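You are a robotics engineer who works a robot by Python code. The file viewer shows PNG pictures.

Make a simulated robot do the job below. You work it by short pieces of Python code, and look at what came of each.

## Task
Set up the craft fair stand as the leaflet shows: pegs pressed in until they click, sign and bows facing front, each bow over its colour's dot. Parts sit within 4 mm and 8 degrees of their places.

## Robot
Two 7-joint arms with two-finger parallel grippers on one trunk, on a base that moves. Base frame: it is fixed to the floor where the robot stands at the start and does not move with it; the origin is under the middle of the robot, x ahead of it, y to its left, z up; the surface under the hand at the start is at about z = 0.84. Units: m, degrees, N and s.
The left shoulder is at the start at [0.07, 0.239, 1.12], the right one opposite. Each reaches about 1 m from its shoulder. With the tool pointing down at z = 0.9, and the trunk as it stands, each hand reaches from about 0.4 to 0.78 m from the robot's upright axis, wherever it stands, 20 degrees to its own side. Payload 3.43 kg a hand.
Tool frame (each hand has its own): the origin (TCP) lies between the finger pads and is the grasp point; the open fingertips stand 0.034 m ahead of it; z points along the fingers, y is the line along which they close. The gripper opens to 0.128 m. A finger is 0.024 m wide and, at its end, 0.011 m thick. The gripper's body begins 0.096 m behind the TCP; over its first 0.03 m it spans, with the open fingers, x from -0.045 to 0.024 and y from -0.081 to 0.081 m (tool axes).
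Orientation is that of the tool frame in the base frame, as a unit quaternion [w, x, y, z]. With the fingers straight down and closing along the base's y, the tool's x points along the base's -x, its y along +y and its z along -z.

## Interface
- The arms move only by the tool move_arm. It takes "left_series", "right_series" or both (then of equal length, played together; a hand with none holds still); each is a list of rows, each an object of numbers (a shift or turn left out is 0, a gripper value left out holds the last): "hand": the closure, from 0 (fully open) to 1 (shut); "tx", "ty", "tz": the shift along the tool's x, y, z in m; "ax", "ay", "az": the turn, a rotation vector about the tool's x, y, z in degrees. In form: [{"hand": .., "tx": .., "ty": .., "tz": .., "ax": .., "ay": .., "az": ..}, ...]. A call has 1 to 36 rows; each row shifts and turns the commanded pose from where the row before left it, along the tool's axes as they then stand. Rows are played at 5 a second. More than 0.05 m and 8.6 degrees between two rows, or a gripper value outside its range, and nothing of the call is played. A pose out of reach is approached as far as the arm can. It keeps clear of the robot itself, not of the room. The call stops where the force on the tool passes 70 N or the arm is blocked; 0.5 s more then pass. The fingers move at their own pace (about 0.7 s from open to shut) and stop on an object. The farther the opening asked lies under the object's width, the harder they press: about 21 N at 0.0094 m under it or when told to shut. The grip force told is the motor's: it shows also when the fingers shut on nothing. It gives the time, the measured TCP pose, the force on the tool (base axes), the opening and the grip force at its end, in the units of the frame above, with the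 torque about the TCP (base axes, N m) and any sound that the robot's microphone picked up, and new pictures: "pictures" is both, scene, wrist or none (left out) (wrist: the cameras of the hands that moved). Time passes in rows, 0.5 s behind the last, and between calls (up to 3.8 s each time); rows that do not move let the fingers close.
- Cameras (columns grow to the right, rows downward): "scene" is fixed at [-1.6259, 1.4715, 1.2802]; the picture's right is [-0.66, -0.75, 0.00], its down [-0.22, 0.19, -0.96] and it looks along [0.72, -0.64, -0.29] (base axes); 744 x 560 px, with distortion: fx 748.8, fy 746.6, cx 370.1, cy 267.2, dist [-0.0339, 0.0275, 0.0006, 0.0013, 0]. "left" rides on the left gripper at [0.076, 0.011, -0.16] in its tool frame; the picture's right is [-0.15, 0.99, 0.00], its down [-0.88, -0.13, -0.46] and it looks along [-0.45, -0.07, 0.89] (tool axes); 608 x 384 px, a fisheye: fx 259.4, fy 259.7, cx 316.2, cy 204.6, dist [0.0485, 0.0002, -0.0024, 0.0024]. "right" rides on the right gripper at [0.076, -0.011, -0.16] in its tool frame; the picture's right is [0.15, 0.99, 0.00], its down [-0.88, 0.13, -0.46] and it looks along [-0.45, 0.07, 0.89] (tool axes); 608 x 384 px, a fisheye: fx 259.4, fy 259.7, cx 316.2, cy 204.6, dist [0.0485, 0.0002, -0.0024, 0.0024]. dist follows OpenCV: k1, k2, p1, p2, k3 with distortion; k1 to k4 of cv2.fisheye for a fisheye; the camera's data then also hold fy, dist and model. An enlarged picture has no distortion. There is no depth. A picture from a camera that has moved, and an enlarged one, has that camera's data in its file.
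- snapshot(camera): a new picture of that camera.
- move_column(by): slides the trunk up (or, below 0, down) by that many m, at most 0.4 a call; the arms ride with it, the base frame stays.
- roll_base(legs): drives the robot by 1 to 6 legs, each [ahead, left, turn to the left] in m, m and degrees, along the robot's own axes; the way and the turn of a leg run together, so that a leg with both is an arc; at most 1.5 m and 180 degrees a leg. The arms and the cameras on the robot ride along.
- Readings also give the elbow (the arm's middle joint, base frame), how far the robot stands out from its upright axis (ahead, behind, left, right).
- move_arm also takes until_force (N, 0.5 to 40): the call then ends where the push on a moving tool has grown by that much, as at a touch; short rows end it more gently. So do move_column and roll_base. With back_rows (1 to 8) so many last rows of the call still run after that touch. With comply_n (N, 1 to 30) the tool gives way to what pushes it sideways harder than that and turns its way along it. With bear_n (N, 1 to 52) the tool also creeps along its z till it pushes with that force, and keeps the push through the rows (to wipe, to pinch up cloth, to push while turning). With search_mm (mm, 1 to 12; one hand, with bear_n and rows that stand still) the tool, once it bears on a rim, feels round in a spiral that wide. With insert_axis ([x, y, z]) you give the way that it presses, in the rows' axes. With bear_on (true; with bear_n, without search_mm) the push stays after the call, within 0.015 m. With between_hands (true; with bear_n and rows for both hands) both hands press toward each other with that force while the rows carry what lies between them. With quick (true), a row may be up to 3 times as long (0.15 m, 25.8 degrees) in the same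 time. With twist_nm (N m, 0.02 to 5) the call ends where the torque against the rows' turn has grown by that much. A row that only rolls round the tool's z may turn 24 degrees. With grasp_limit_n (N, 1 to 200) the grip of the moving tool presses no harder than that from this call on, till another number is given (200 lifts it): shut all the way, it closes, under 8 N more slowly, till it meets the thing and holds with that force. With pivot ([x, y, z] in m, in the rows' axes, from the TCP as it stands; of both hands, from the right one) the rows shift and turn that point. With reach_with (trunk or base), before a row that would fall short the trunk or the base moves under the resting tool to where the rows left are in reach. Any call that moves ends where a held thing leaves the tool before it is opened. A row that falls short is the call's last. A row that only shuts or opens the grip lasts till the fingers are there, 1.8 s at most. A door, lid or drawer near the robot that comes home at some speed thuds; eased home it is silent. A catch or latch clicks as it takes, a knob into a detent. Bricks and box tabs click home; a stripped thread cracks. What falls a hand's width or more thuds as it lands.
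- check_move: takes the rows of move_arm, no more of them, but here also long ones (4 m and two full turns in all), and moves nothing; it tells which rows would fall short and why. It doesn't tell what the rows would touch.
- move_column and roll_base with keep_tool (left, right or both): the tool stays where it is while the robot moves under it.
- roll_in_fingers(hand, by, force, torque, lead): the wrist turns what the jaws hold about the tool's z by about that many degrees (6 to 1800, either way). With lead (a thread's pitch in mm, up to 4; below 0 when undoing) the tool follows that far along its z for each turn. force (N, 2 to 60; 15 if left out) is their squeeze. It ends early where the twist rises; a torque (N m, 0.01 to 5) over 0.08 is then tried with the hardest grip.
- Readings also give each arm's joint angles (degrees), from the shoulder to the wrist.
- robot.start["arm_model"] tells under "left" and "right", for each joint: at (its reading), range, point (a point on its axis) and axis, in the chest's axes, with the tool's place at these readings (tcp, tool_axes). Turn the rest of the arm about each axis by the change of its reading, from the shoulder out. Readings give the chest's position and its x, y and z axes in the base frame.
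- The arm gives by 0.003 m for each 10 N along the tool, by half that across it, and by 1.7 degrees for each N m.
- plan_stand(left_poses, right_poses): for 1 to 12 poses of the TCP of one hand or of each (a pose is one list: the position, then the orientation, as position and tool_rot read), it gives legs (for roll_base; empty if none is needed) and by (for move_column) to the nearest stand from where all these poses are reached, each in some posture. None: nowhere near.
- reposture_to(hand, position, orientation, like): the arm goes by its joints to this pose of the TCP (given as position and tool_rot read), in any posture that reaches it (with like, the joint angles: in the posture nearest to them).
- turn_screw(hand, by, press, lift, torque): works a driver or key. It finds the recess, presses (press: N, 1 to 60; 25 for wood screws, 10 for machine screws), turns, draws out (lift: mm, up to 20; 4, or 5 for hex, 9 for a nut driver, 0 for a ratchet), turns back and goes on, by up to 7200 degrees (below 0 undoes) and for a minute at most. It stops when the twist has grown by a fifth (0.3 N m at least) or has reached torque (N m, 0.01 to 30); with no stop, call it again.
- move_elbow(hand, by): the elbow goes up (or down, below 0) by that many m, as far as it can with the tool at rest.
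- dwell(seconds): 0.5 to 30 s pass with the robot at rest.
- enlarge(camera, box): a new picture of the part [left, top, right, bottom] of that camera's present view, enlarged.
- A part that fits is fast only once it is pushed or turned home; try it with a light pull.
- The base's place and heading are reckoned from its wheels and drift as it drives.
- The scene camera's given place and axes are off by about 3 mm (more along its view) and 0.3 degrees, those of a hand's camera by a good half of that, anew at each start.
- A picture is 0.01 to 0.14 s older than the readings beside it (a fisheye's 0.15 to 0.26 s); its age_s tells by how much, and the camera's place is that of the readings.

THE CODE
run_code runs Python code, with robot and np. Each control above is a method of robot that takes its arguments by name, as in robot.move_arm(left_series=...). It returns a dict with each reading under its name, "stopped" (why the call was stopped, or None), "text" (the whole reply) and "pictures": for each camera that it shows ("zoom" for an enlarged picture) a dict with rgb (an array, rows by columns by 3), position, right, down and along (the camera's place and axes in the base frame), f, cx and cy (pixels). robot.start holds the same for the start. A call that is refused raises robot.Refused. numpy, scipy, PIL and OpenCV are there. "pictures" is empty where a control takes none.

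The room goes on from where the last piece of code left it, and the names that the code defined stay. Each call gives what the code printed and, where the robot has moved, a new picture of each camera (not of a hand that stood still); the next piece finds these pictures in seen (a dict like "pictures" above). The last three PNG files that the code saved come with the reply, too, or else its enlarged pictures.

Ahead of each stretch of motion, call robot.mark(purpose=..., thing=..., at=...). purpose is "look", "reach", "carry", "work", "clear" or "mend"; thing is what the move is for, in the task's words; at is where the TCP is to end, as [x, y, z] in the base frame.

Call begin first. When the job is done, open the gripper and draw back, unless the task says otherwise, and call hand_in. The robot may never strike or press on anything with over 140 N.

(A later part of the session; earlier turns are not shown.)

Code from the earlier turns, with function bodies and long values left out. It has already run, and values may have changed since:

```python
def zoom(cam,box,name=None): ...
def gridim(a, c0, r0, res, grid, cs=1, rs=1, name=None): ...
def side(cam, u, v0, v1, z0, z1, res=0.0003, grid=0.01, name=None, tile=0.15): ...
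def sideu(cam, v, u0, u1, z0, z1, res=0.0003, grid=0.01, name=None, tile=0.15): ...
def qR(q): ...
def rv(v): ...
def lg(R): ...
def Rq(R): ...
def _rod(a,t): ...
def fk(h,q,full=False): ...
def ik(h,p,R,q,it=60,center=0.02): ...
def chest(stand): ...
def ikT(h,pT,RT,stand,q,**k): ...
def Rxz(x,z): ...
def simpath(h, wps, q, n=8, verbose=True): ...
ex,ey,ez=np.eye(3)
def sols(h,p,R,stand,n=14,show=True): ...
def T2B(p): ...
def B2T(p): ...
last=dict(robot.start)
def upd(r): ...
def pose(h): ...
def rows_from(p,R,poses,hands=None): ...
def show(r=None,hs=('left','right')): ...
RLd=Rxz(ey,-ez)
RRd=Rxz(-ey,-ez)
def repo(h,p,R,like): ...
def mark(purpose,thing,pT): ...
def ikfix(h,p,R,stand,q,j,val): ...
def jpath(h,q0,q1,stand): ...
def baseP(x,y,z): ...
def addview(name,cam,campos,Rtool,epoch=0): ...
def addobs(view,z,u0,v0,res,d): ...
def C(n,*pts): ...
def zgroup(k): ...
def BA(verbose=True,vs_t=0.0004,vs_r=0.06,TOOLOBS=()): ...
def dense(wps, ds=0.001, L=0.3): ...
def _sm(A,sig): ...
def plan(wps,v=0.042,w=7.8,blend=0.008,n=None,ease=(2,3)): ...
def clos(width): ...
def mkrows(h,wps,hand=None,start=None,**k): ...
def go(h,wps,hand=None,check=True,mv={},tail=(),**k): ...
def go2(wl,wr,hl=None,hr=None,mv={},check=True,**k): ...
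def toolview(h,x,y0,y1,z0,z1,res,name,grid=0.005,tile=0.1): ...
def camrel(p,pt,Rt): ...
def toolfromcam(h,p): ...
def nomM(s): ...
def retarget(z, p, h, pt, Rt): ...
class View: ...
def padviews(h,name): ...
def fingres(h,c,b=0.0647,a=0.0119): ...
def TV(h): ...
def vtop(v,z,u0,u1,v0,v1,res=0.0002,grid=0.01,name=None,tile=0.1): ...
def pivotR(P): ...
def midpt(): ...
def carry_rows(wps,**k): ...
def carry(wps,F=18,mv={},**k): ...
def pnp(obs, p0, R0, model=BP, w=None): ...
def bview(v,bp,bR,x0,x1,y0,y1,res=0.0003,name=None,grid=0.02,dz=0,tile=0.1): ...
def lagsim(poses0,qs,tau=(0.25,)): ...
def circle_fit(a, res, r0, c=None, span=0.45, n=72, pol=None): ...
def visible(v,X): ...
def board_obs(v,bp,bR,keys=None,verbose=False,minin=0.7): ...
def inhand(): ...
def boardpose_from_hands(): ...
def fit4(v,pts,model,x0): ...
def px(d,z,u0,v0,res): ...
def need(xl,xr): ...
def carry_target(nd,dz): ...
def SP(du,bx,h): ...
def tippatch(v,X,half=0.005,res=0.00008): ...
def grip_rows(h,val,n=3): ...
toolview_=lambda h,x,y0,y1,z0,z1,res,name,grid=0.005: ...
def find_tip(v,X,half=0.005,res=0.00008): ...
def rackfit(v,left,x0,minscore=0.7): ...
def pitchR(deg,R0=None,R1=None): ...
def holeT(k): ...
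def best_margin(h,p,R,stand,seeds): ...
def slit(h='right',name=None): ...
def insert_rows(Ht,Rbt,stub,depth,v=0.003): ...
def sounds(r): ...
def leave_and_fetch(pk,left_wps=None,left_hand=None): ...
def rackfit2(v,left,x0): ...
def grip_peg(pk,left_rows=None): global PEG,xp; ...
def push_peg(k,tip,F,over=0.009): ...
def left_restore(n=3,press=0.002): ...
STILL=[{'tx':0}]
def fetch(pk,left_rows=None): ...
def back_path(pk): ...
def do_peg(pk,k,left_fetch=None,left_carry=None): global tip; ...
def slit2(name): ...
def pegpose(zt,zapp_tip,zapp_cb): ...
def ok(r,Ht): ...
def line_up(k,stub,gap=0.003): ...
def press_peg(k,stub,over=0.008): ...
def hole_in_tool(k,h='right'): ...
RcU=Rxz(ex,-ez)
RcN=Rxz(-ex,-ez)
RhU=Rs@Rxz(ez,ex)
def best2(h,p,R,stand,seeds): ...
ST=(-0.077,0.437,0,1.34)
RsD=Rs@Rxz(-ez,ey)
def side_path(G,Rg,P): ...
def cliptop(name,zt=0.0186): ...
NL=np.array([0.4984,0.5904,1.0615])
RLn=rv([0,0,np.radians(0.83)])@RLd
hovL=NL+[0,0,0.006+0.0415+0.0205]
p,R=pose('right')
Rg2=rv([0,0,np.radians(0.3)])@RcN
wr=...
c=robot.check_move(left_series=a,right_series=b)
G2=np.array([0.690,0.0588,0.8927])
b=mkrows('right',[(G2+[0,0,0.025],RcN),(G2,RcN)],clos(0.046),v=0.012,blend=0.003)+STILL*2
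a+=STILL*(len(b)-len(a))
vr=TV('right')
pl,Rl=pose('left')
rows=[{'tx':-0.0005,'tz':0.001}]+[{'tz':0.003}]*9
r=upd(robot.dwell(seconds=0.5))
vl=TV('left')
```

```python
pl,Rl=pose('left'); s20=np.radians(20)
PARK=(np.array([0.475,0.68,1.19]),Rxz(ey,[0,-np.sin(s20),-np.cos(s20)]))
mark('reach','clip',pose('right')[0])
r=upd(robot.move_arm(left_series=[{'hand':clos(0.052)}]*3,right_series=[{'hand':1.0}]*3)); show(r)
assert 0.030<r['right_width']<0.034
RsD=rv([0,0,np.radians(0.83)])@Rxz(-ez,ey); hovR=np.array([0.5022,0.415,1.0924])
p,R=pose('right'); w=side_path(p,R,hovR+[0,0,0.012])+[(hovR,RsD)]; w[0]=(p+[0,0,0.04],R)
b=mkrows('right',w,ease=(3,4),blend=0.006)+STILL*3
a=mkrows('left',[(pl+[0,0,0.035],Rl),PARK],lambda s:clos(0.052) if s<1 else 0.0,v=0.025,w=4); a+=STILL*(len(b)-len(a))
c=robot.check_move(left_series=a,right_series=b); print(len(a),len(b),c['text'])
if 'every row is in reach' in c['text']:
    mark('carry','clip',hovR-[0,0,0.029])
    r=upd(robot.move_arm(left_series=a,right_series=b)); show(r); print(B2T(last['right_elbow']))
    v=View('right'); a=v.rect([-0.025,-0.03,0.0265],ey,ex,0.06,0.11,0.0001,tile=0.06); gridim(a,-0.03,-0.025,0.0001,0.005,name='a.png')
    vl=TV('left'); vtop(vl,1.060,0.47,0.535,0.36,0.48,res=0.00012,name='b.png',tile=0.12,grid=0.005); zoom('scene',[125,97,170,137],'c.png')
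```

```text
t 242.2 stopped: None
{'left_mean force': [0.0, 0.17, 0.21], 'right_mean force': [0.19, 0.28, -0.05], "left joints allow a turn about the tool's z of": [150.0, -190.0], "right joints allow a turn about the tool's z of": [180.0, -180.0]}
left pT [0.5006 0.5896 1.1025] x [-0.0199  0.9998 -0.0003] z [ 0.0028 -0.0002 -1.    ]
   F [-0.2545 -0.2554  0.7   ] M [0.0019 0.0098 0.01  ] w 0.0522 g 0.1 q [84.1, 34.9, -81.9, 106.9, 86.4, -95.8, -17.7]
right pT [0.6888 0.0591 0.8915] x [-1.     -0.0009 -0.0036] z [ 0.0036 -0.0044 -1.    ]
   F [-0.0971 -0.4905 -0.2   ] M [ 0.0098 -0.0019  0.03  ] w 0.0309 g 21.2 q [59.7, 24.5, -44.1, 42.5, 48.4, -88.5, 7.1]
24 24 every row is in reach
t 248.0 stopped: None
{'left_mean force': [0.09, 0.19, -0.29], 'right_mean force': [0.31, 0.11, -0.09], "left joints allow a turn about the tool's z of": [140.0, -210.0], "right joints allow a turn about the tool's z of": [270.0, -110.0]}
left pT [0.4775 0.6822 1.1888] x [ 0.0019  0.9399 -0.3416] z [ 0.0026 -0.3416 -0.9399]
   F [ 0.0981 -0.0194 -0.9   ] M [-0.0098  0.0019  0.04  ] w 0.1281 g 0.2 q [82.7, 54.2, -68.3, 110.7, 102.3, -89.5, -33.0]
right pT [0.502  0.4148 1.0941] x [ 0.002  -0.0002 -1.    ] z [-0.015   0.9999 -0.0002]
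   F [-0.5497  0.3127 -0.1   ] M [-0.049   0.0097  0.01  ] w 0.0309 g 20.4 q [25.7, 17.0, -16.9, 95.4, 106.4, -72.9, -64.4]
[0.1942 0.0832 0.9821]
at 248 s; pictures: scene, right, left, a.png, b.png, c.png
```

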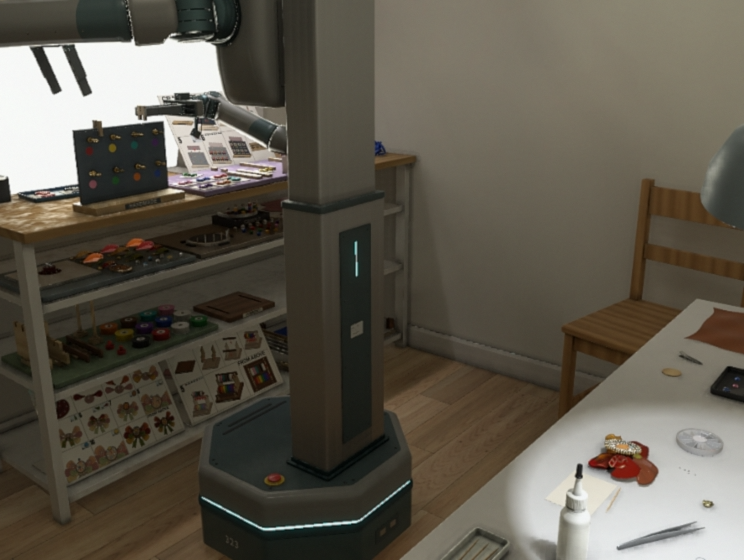

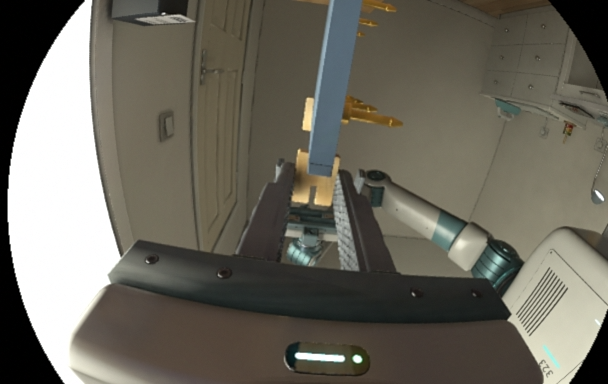

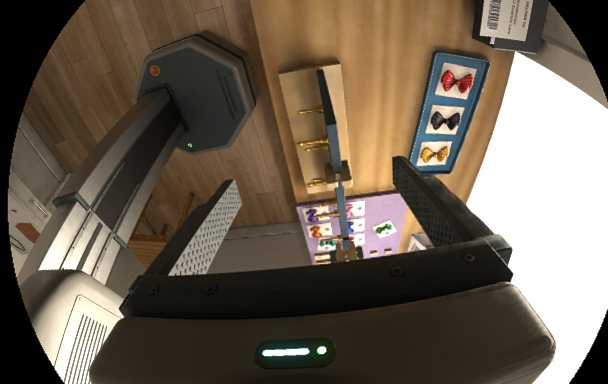

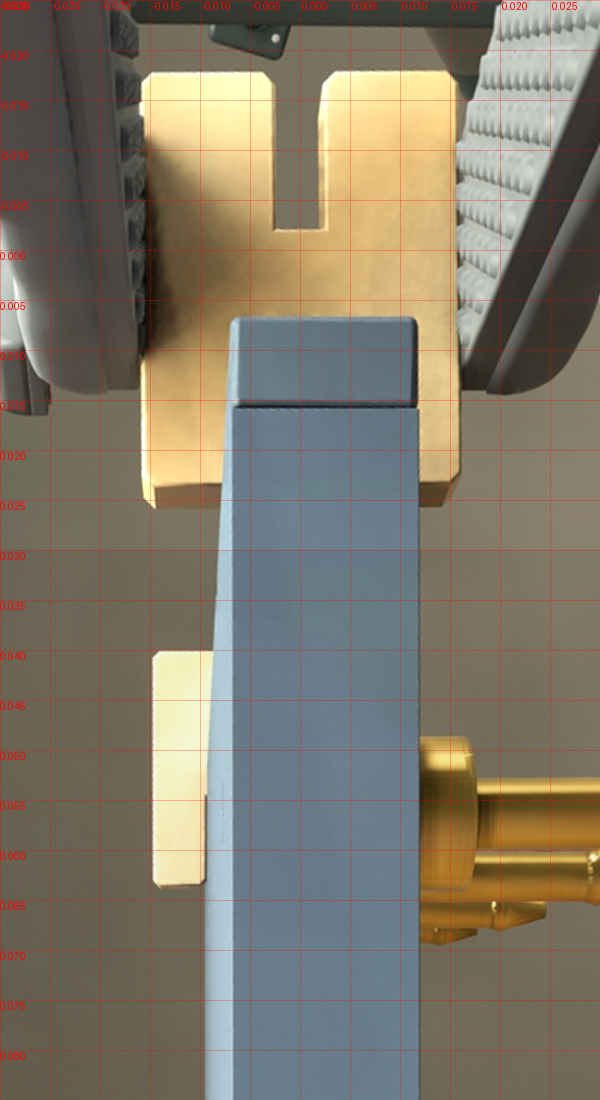

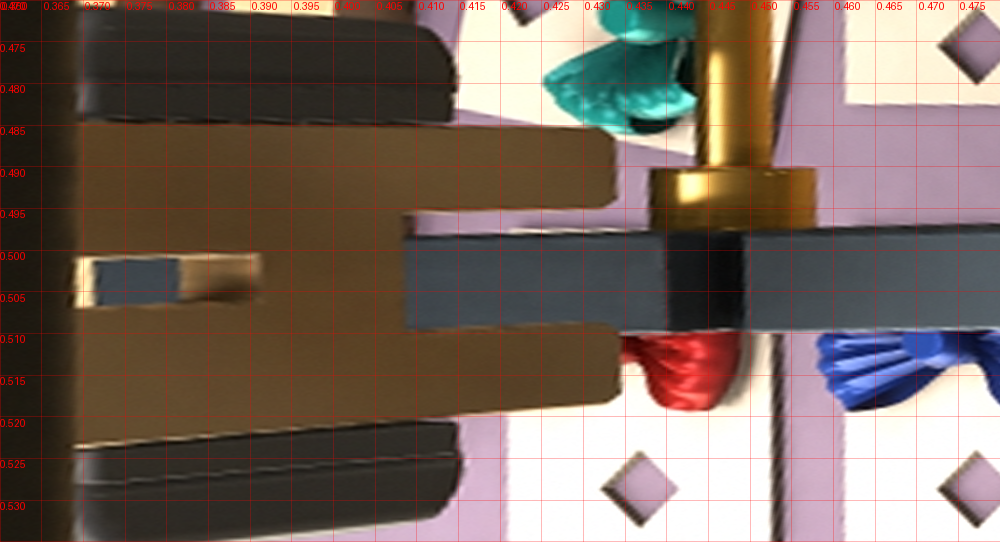

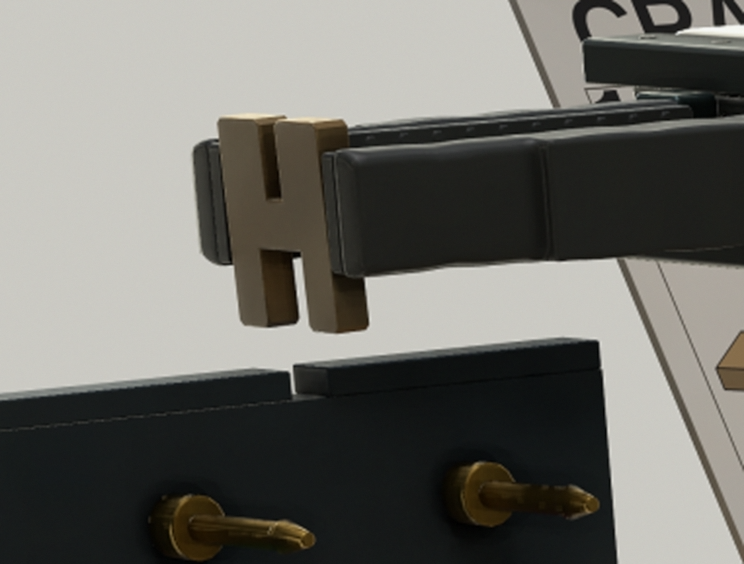

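```python
import inspect
print(STILL)
print(pose('right')); print(pose('left'))
print(RsD, RRd, RcU, RhU)
zoom('scene',[125,97,170,137],'z.png')
```

```text
[{'tx': 0}]
(array([0.502 , 0.4148, 1.0941]), array([[ 0.002 , -0.9999, -0.015 ],
       [-0.0002, -0.015 ,  0.9999],
       [-1.    , -0.002 , -0.0002]]))
(array([0.4775, 0.6822, 1.1888]), array([[ 0.0019,  1.    ,  0.0026],
       [ 0.9399, -0.0009, -0.3416],
       [-0.3416,  0.0031, -0.9399]]))
[[ 0.     -0.9999 -0.0145]
 [ 0.     -0.0145  0.9999]
 [-1.      0.      0.    ]] [[ 0. -1. -0.]
 [-1.  0. -0.]
 [ 0.  0. -1.]] [[ 1.  0. -0.]
 [ 0. -1. -0.]
 [ 0.  0. -1.]] [[ 0.      0.0169  0.9999]
 [ 0.     -0.9999  0.0169]
 [ 1.      0.      0.    ]]
at 248 s; pictures: z.png
```

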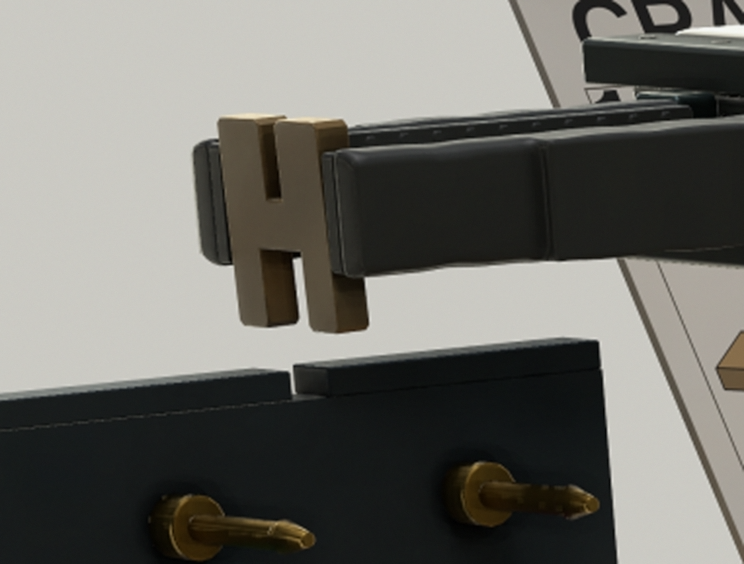

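```python
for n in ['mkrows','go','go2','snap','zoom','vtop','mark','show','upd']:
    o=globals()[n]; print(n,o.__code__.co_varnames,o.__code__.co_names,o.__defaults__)
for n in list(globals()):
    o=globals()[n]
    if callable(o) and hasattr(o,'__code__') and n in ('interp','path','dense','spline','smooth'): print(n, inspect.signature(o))
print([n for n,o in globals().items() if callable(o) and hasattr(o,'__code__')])
from PIL import Image
a=robot.snapshot(camera='right')['pictures']['right']['rgb']; b=robot.snapshot(camera='left')['pictures']['left']['rgb']
Image.fromarray(np.vstack([a,b])).resize((1216,1536)).save('both.png')
```

```text
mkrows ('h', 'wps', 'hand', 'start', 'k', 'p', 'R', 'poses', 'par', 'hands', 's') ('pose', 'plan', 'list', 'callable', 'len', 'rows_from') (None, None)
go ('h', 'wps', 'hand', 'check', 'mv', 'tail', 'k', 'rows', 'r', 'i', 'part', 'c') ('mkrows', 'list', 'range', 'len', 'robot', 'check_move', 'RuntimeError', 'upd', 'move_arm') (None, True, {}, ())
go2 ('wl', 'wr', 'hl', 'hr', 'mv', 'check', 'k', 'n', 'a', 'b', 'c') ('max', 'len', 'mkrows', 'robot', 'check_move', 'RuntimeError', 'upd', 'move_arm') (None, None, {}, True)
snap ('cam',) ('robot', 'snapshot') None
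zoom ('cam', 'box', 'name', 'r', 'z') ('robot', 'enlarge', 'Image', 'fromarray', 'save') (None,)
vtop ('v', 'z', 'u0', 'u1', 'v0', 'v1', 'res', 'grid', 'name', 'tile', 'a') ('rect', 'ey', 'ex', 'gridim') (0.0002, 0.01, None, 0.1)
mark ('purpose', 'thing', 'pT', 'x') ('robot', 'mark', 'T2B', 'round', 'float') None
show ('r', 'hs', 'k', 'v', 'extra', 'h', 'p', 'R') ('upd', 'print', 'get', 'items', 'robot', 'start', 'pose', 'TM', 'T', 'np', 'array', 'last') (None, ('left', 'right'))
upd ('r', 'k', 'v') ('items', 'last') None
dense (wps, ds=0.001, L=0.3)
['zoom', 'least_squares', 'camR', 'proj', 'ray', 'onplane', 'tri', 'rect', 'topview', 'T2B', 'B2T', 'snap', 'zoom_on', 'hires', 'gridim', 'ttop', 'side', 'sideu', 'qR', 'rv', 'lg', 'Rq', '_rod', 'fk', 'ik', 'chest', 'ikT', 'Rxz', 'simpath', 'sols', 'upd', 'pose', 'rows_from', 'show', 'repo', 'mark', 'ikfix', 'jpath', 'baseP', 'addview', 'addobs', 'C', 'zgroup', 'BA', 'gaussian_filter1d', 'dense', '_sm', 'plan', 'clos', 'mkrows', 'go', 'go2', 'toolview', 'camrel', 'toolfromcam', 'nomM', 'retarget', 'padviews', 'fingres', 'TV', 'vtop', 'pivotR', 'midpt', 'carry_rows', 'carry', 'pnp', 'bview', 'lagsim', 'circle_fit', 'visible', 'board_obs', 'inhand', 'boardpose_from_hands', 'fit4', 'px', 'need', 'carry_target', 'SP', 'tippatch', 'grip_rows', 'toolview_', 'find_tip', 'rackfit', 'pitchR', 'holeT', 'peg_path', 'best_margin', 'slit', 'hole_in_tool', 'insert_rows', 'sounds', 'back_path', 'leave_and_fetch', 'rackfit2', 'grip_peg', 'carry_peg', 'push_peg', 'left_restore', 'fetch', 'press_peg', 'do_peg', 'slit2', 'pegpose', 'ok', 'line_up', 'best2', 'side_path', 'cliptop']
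at 248 s; pictures: both.png
```

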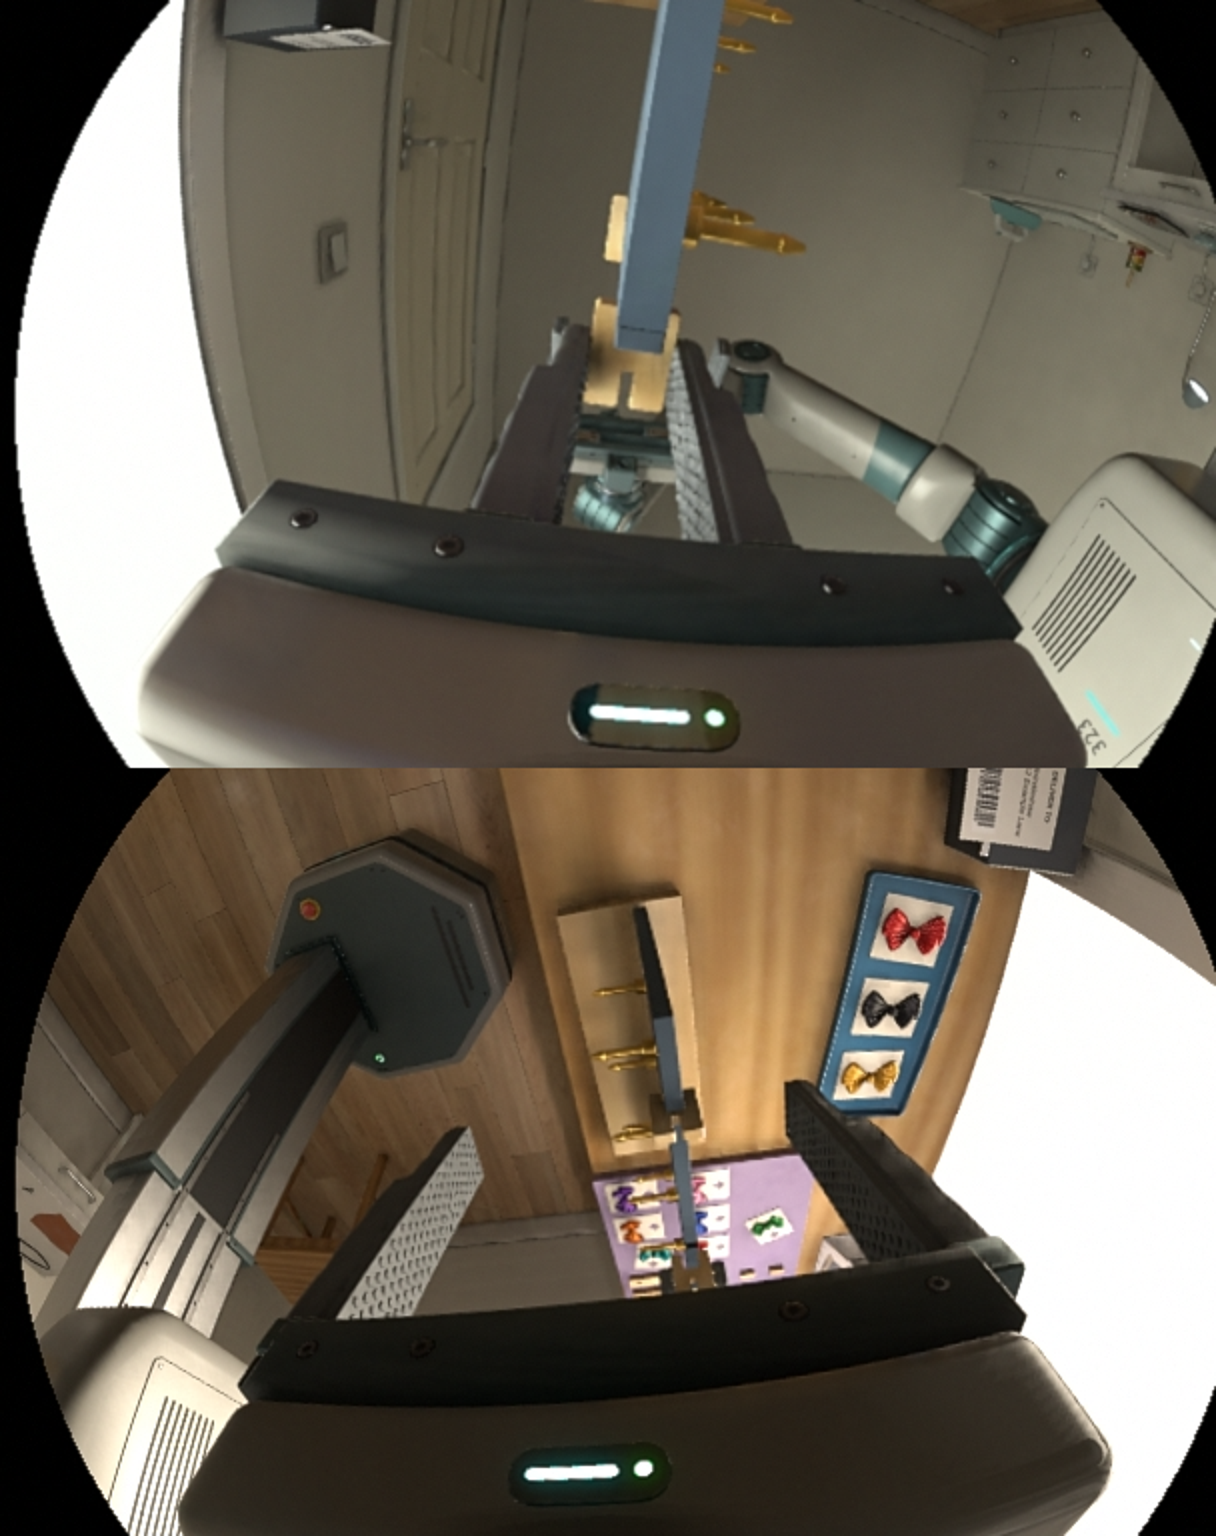

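```python
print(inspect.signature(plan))
p,R=pose('right')
mark('carry','second clip into the right top notch',np.array([0.504,0.4148,1.063]))
r=robot.move_arm(right_series=[{'tx':0.002,'ty':-0.001},{'tx':0.0025,'ty':-0.001},{'tx':0.002}]+STILL*3,until_force=5)
show(r,('right',))
zoom('scene',[125,97,170,137],'z.png')
v=View('right')
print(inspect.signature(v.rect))
vl=TV('left')
vtop(vl,1.06,0.47,0.535,0.40,0.49,res=0.0001,grid=0.005,name='top.png')
zoom('right',[270,120,370,220],'zr.png')
```

```text
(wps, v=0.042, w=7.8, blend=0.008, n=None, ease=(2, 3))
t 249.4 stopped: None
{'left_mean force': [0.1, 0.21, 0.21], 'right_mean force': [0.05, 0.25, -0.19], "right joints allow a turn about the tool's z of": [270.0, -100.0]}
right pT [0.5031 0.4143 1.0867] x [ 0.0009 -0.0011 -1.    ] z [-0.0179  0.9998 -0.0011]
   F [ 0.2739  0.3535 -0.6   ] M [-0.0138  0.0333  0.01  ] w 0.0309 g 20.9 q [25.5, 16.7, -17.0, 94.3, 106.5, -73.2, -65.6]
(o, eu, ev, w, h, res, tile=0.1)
at 249 s; pictures: scene, right, z.png, top.png, zr.png
```

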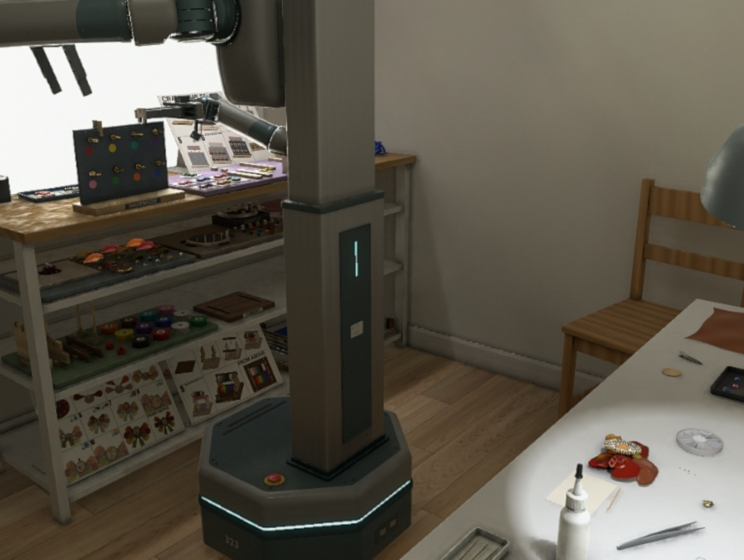

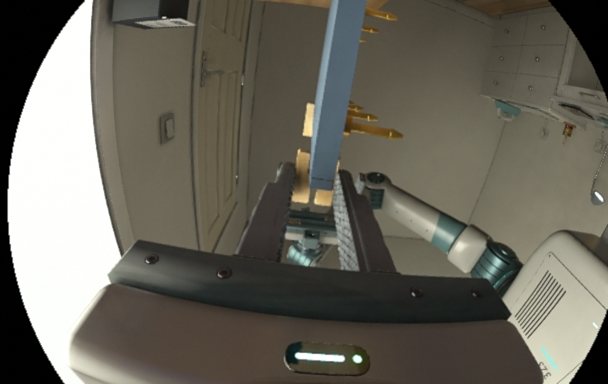

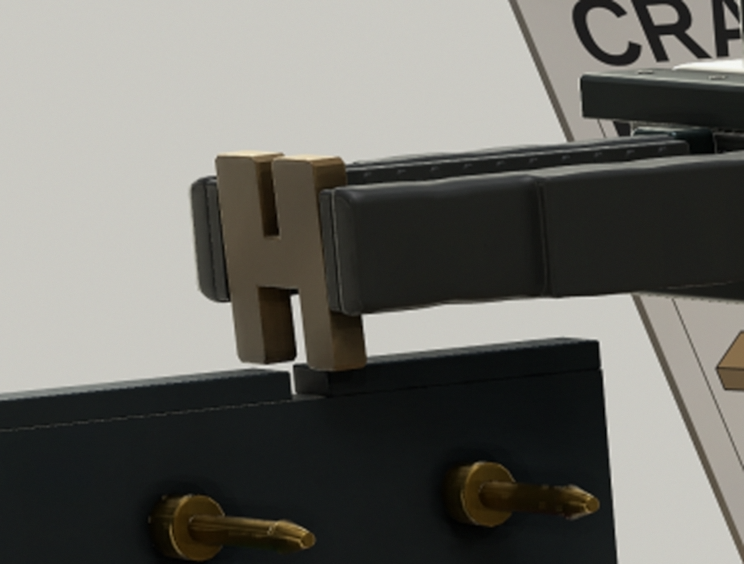

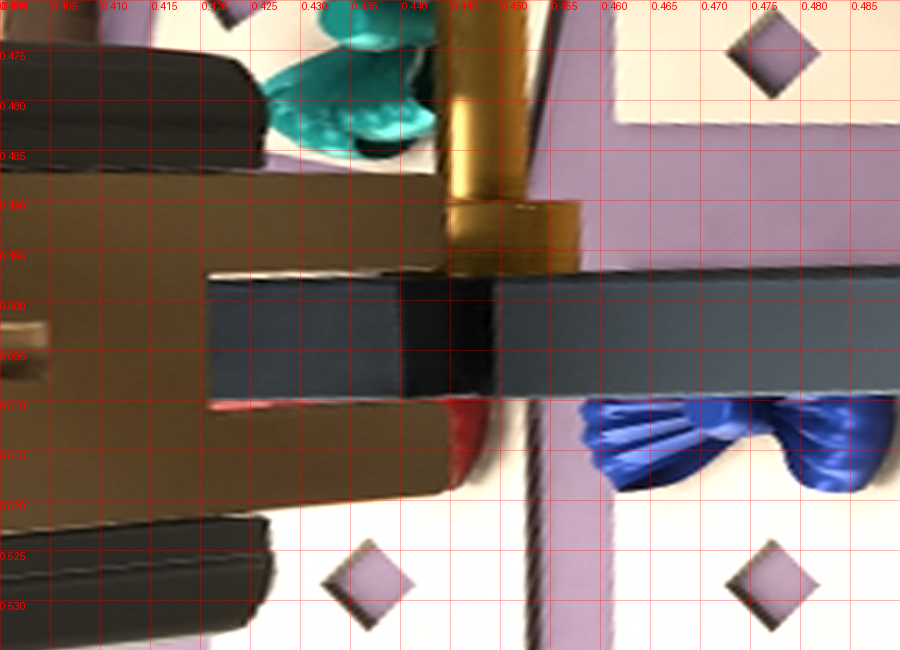

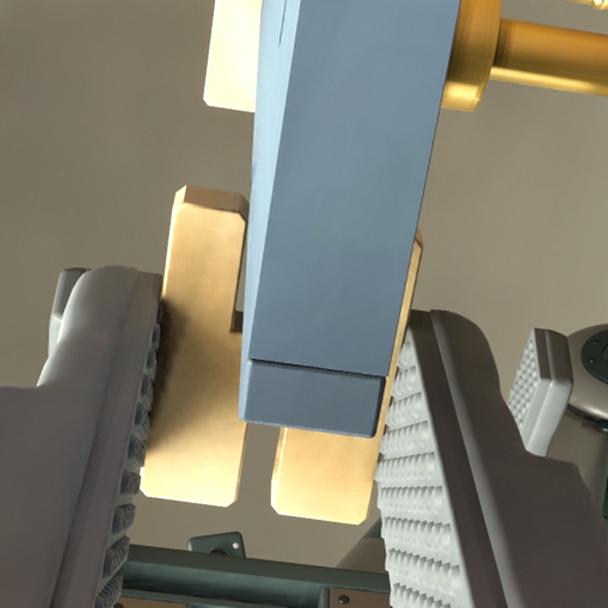

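```python
r=robot.move_arm(right_series=[{'tx':0.003}]*5+STILL*3,until_force=6)
show(r,('right',))
zoom('scene',[125,97,170,137],'z.png')
vl=TV('left')
vtop(vl,1.06,0.47,0.535,0.40,0.49,res=0.0001,grid=0.005,name='top.png')
```

```text
t 251.2 stopped: None
{'left_mean force': [-0.11, -0.13, -0.15], 'right_mean force': [0.03, -0.14, -0.19], "right joints allow a turn about the tool's z of": [270.0, -100.0]}
right pT [0.5044 0.4166 1.0719] x [ 0.0018 -0.0022 -1.    ] z [-0.017   0.9999 -0.0022]
   F [-0.6274 -0.0797  0.    ] M [-0.0255  0.0254  0.02  ] w 0.0309 g 21.5 q [24.9, 16.3, -17.0, 92.5, 106.6, -73.7, -67.9]
at 251 s; pictures: scene, right, z.png, top.png
```

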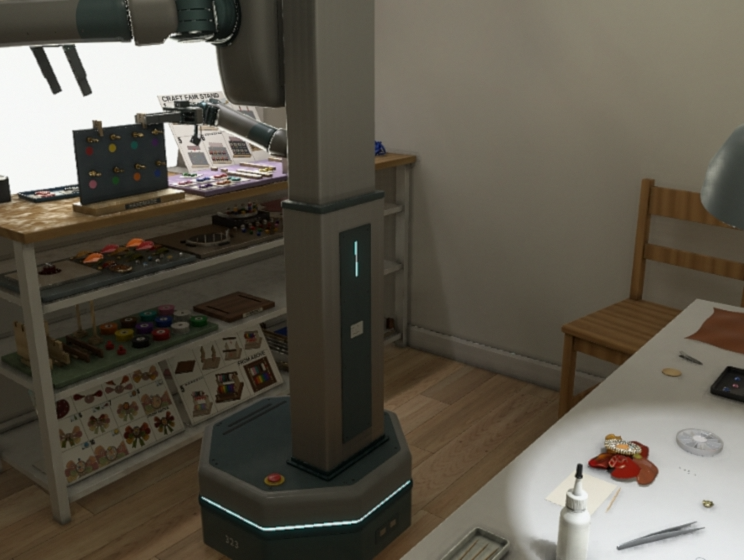

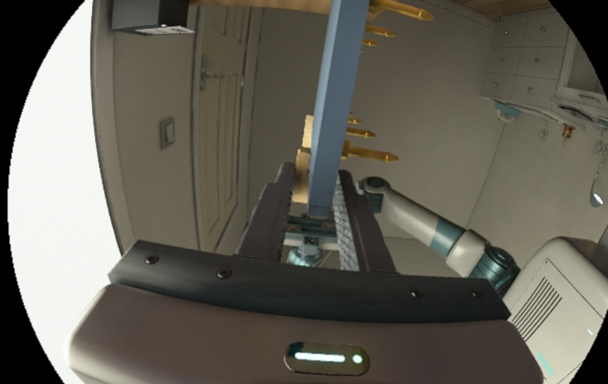

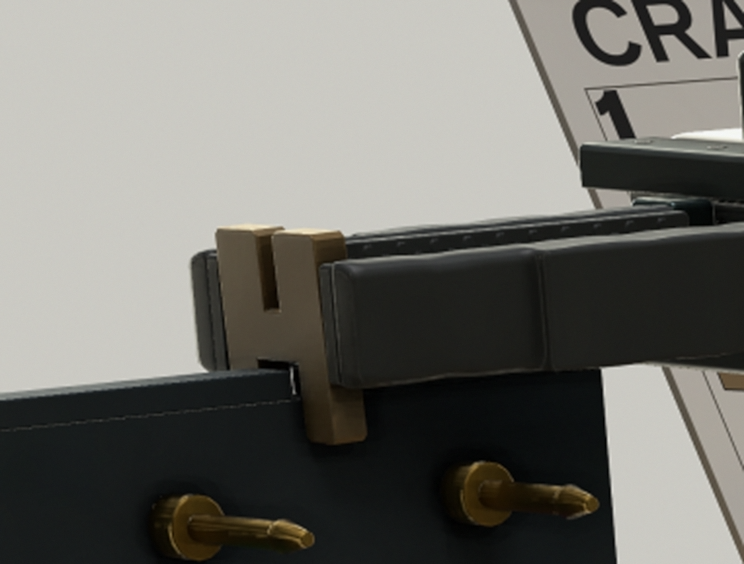

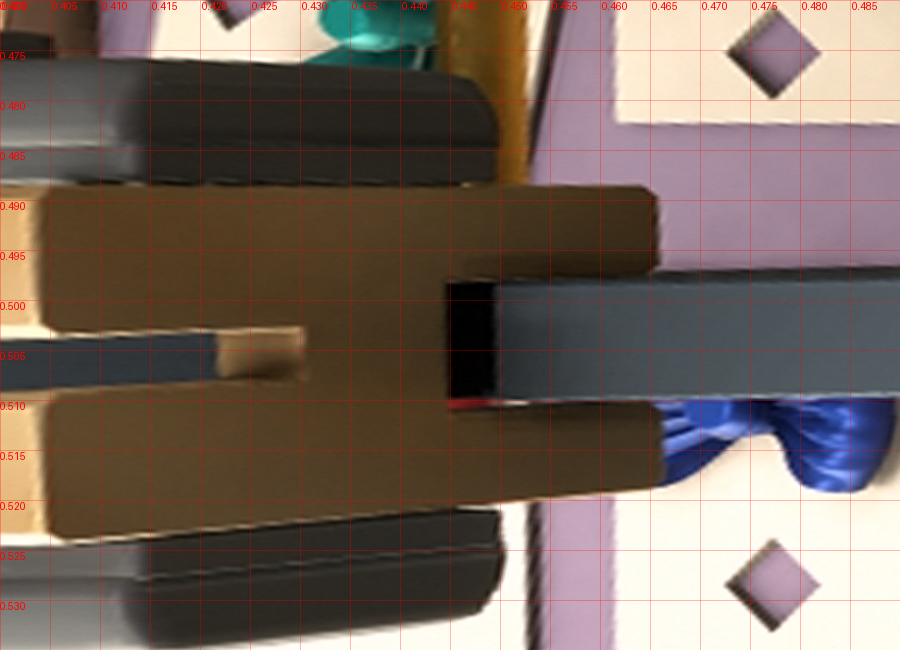

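```python
mark('work','press the second clip home in its notch',np.array([0.5044,0.418,1.064]))
r=robot.move_arm(right_series=[{'tz':0.0013,'tx':0.0003},{'tx':0.001},{'tx':0.002},{'tx':0.002},{'tx':0.002},{'tx':0.002},{'tx':0.002}]+STILL*2,until_force=7)
show(r,('right',)); print(sounds(r))
zoom('scene',[125,97,170,137],'z.png')
vl=TV('left')
vtop(vl,1.06,0.47,0.535,0.40,0.49,res=0.0001,grid=0.005,name='top.png')
zoom('scene',[60,105,180,195],'z2.png')
```

```text
t 253.4 stopped: stopped in row 9 (right hand): the force on the tool changed by as much as was asked; the commanded pose now lies on the row's line, as far along as the tool got
{'left_mean force': [-0.34, 0.38, -0.01], 'right_mean force': [0.65, 0.68, 6.3], "right joints allow a turn about the tool's z of": [270.0, -100.0], 'stopped in row 9 (right hand)': "the force on the tool changed by as much as was asked; the commanded pose now lies on the row's line, as far along as the tool got"}
right pT [0.5044 0.4158 1.0645] x [ 0.0027  0.0078 -1.    ] z [-0.019   0.9998  0.0077]
   F [-0.4118 -0.0204  1.3   ] M [ 0.0294 -0.0058 -0.03  ] w 0.0311 g 20.8 q [24.4, 15.9, -16.9, 91.5, 106.9, -73.9, -69.5]
["stopped in row 9 (right hand): the force on the tool changed by as much as was asked; the commanded pose now lies on the row's line, as far along as the tool got"]
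at 253 s; pictures: scene, right, z.png, top.png, z2.png
```

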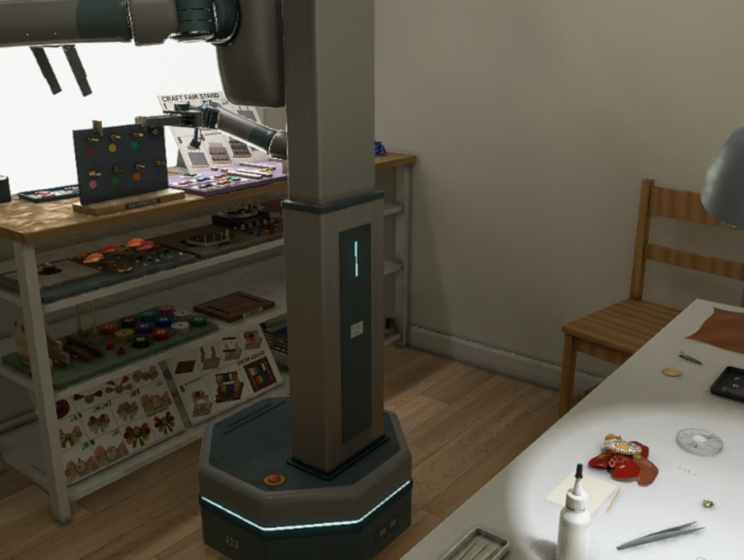

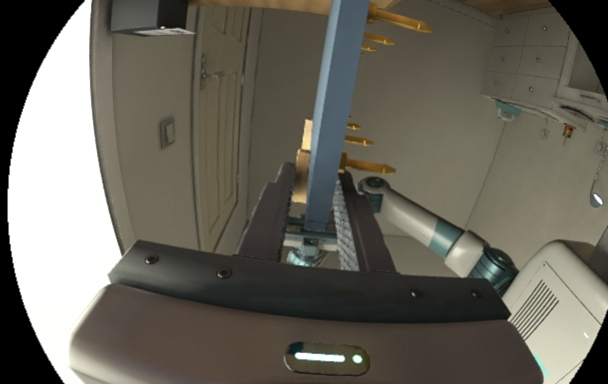

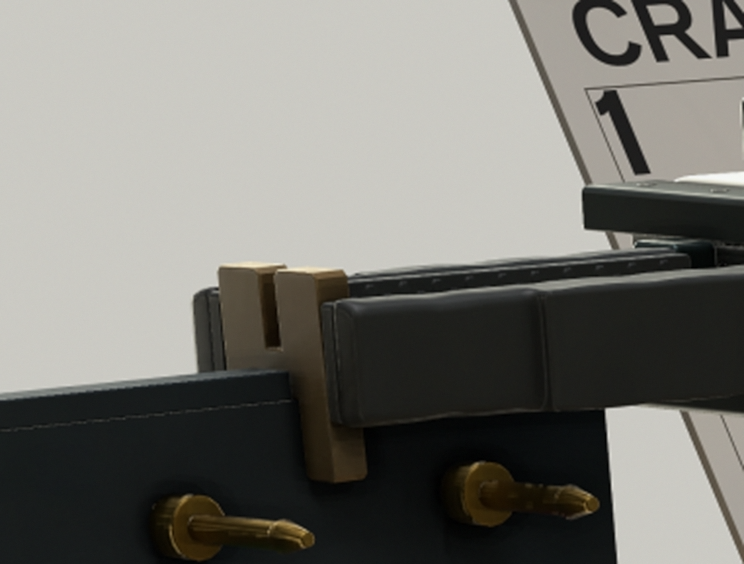

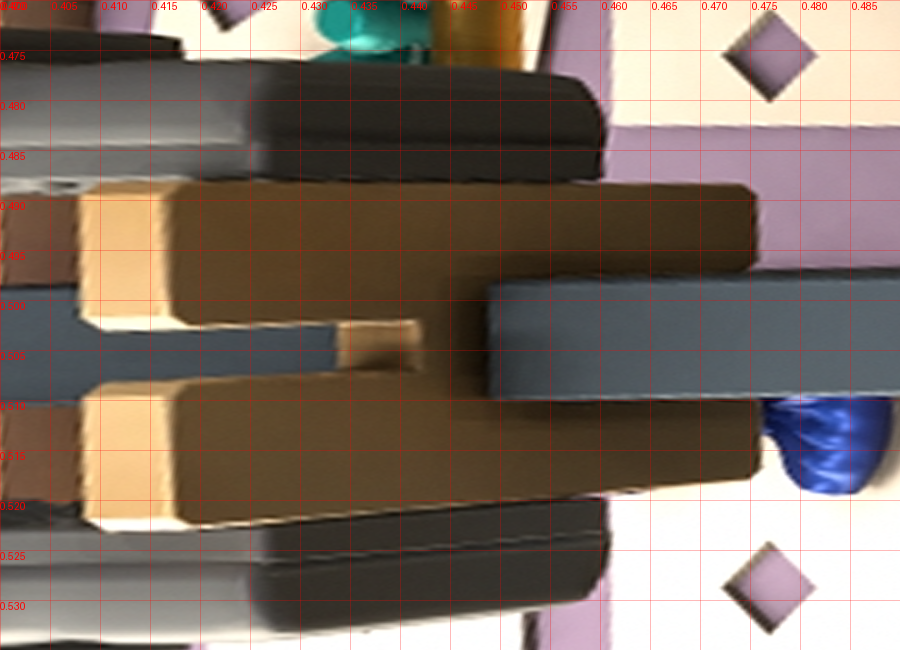

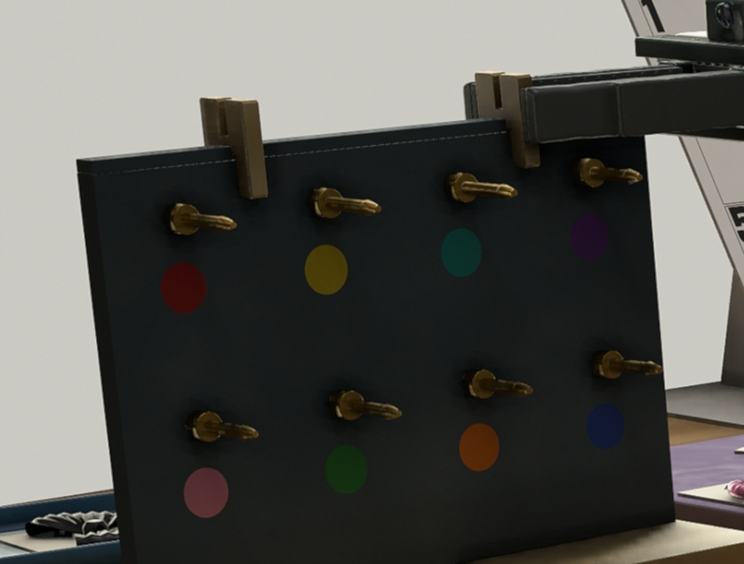

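```python
p,R=pose('right')
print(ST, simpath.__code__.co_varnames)
q=np.array(last['right_joints'] if 'right_joints' in last else [24.4,15.9,-16.9,91.5,106.9,-73.9,-69.5])
print([k for k in last])
def Rmix(R0,R1,s): return R0@rv(lg(R0.T@R1)*s)
print(lg(R.T@RRd))
W=[(p+np.array([0,-0.10,0.004]),R),(np.array([0.46,0.10,1.07]),Rmix(R,RRd,0.5)),(np.array([0.42,-0.145,0.99]),RRd)]
simpath('right',[(p,R,ST)]+[(a,b,ST) for a,b in W]+[(np.array([0.42,-0.145,0.915]),RRd,ST),(np.array([0.42,-0.145,1.0]),RRd,ST),(np.array([0.47,0.2,1.16]),RRd,ST),(np.array([0.503,0.518,1.16]),RRd,ST),(np.array([0.503,0.518,1.12]),RRd,ST)],q)
rows=mkrows('right',W)
print(len(rows)); print(robot.check_move(right_series=rows)['text'])
Image.fromarray(robot.snapshot(camera='scene')['pictures']['scene']['rgb']).save('s.png')
zoom('scene',[160,80,300,200],'z.png')
```

```text
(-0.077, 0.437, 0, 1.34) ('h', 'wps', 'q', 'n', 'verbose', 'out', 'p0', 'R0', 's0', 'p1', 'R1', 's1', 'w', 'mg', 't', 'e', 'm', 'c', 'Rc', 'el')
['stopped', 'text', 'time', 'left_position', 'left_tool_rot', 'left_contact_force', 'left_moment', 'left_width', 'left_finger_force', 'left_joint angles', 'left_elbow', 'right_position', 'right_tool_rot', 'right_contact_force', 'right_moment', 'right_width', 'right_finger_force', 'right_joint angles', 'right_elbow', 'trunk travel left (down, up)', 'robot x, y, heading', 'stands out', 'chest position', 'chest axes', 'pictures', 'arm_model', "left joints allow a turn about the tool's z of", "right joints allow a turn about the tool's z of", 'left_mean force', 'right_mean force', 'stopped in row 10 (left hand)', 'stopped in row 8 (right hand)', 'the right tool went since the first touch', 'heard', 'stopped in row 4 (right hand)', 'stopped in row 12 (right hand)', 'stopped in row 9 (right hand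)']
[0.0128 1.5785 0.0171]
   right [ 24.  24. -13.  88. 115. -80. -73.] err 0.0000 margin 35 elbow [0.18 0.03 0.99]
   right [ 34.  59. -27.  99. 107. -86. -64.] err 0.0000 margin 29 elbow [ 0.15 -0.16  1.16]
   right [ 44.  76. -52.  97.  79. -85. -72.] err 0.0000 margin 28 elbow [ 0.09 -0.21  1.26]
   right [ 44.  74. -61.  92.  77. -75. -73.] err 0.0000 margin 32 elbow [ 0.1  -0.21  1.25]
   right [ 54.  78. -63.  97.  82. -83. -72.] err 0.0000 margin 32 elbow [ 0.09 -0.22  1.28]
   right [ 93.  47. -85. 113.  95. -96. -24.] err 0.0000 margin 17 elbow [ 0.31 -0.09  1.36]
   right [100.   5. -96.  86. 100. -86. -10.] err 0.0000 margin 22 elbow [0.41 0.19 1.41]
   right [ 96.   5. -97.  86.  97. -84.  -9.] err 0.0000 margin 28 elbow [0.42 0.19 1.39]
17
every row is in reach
at 253 s; pictures: scene, s.png, z.png
```

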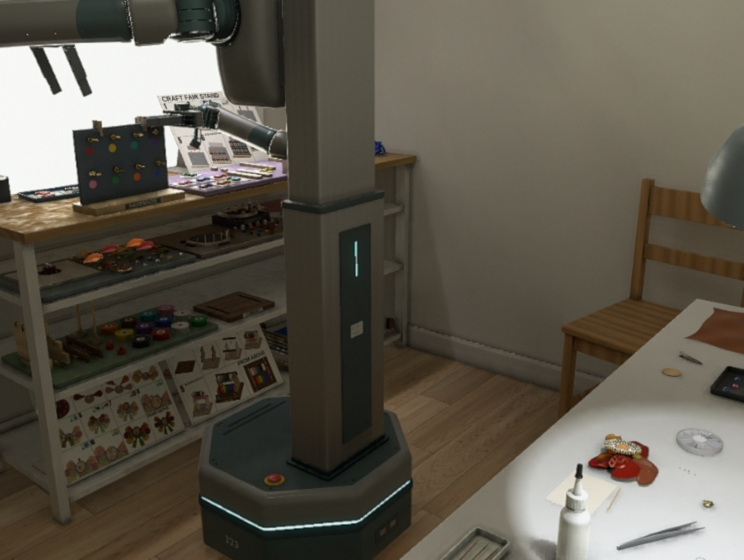

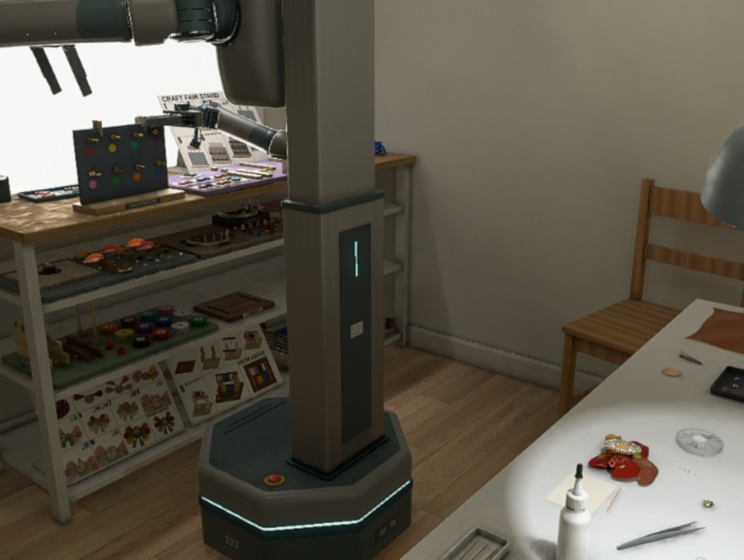

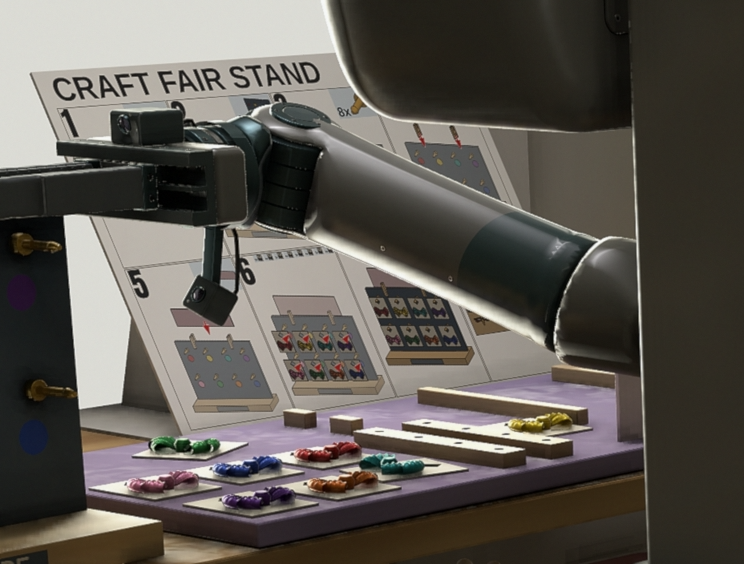

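```python
p,R=pose('right')
mark('clear','second clip',p+np.array([0,-0.09,0.012]))
upd(robot.move_arm(right_series=[{'hand':clos(0.056)}]))
W=[(p+np.array([0,-0.09,0.012]),R),(np.array([0.46,0.10,1.075]),Rmix(R,RRd,0.5)),(np.array([0.42,-0.145,0.985]),RRd)]
rows=mkrows('right',W,v=0.04)
print(len(rows))
mark('reach','sign',np.array([0.42,-0.145,0.985]))
r=robot.move_arm(right_series=rows+STILL*2)
show(r,('right',))
vr=TV('right')
vtop(vr,0.917,0.36,0.48,-0.29,0.0,res=0.0003,grid=0.01,name='top.png')
zoom('scene',[60,105,180,195],'z2.png')
```

```text
17
t 259.0 stopped: None
{'left_mean force': [-0.2, -0.16, -0.23], 'right_mean force': [0.05, 0.13, -0.12], "right joints allow a turn about the tool's z of": [260.0, -90.0]}
right pT [ 0.4208 -0.1452  0.9839] x [ 0.0043 -1.     -0.0013] z [ 0.0015  0.0013 -1.    ]
   F [-1.0198 -0.002  -0.4   ] M [ 0.004  -0.0314  0.03  ] w 0.0559 g 0.0 q [23.2, 69.2, -21.8, 96.9, 71.3, -94.6, -75.9]
at 259 s; pictures: scene, right, top.png, z2.png
```

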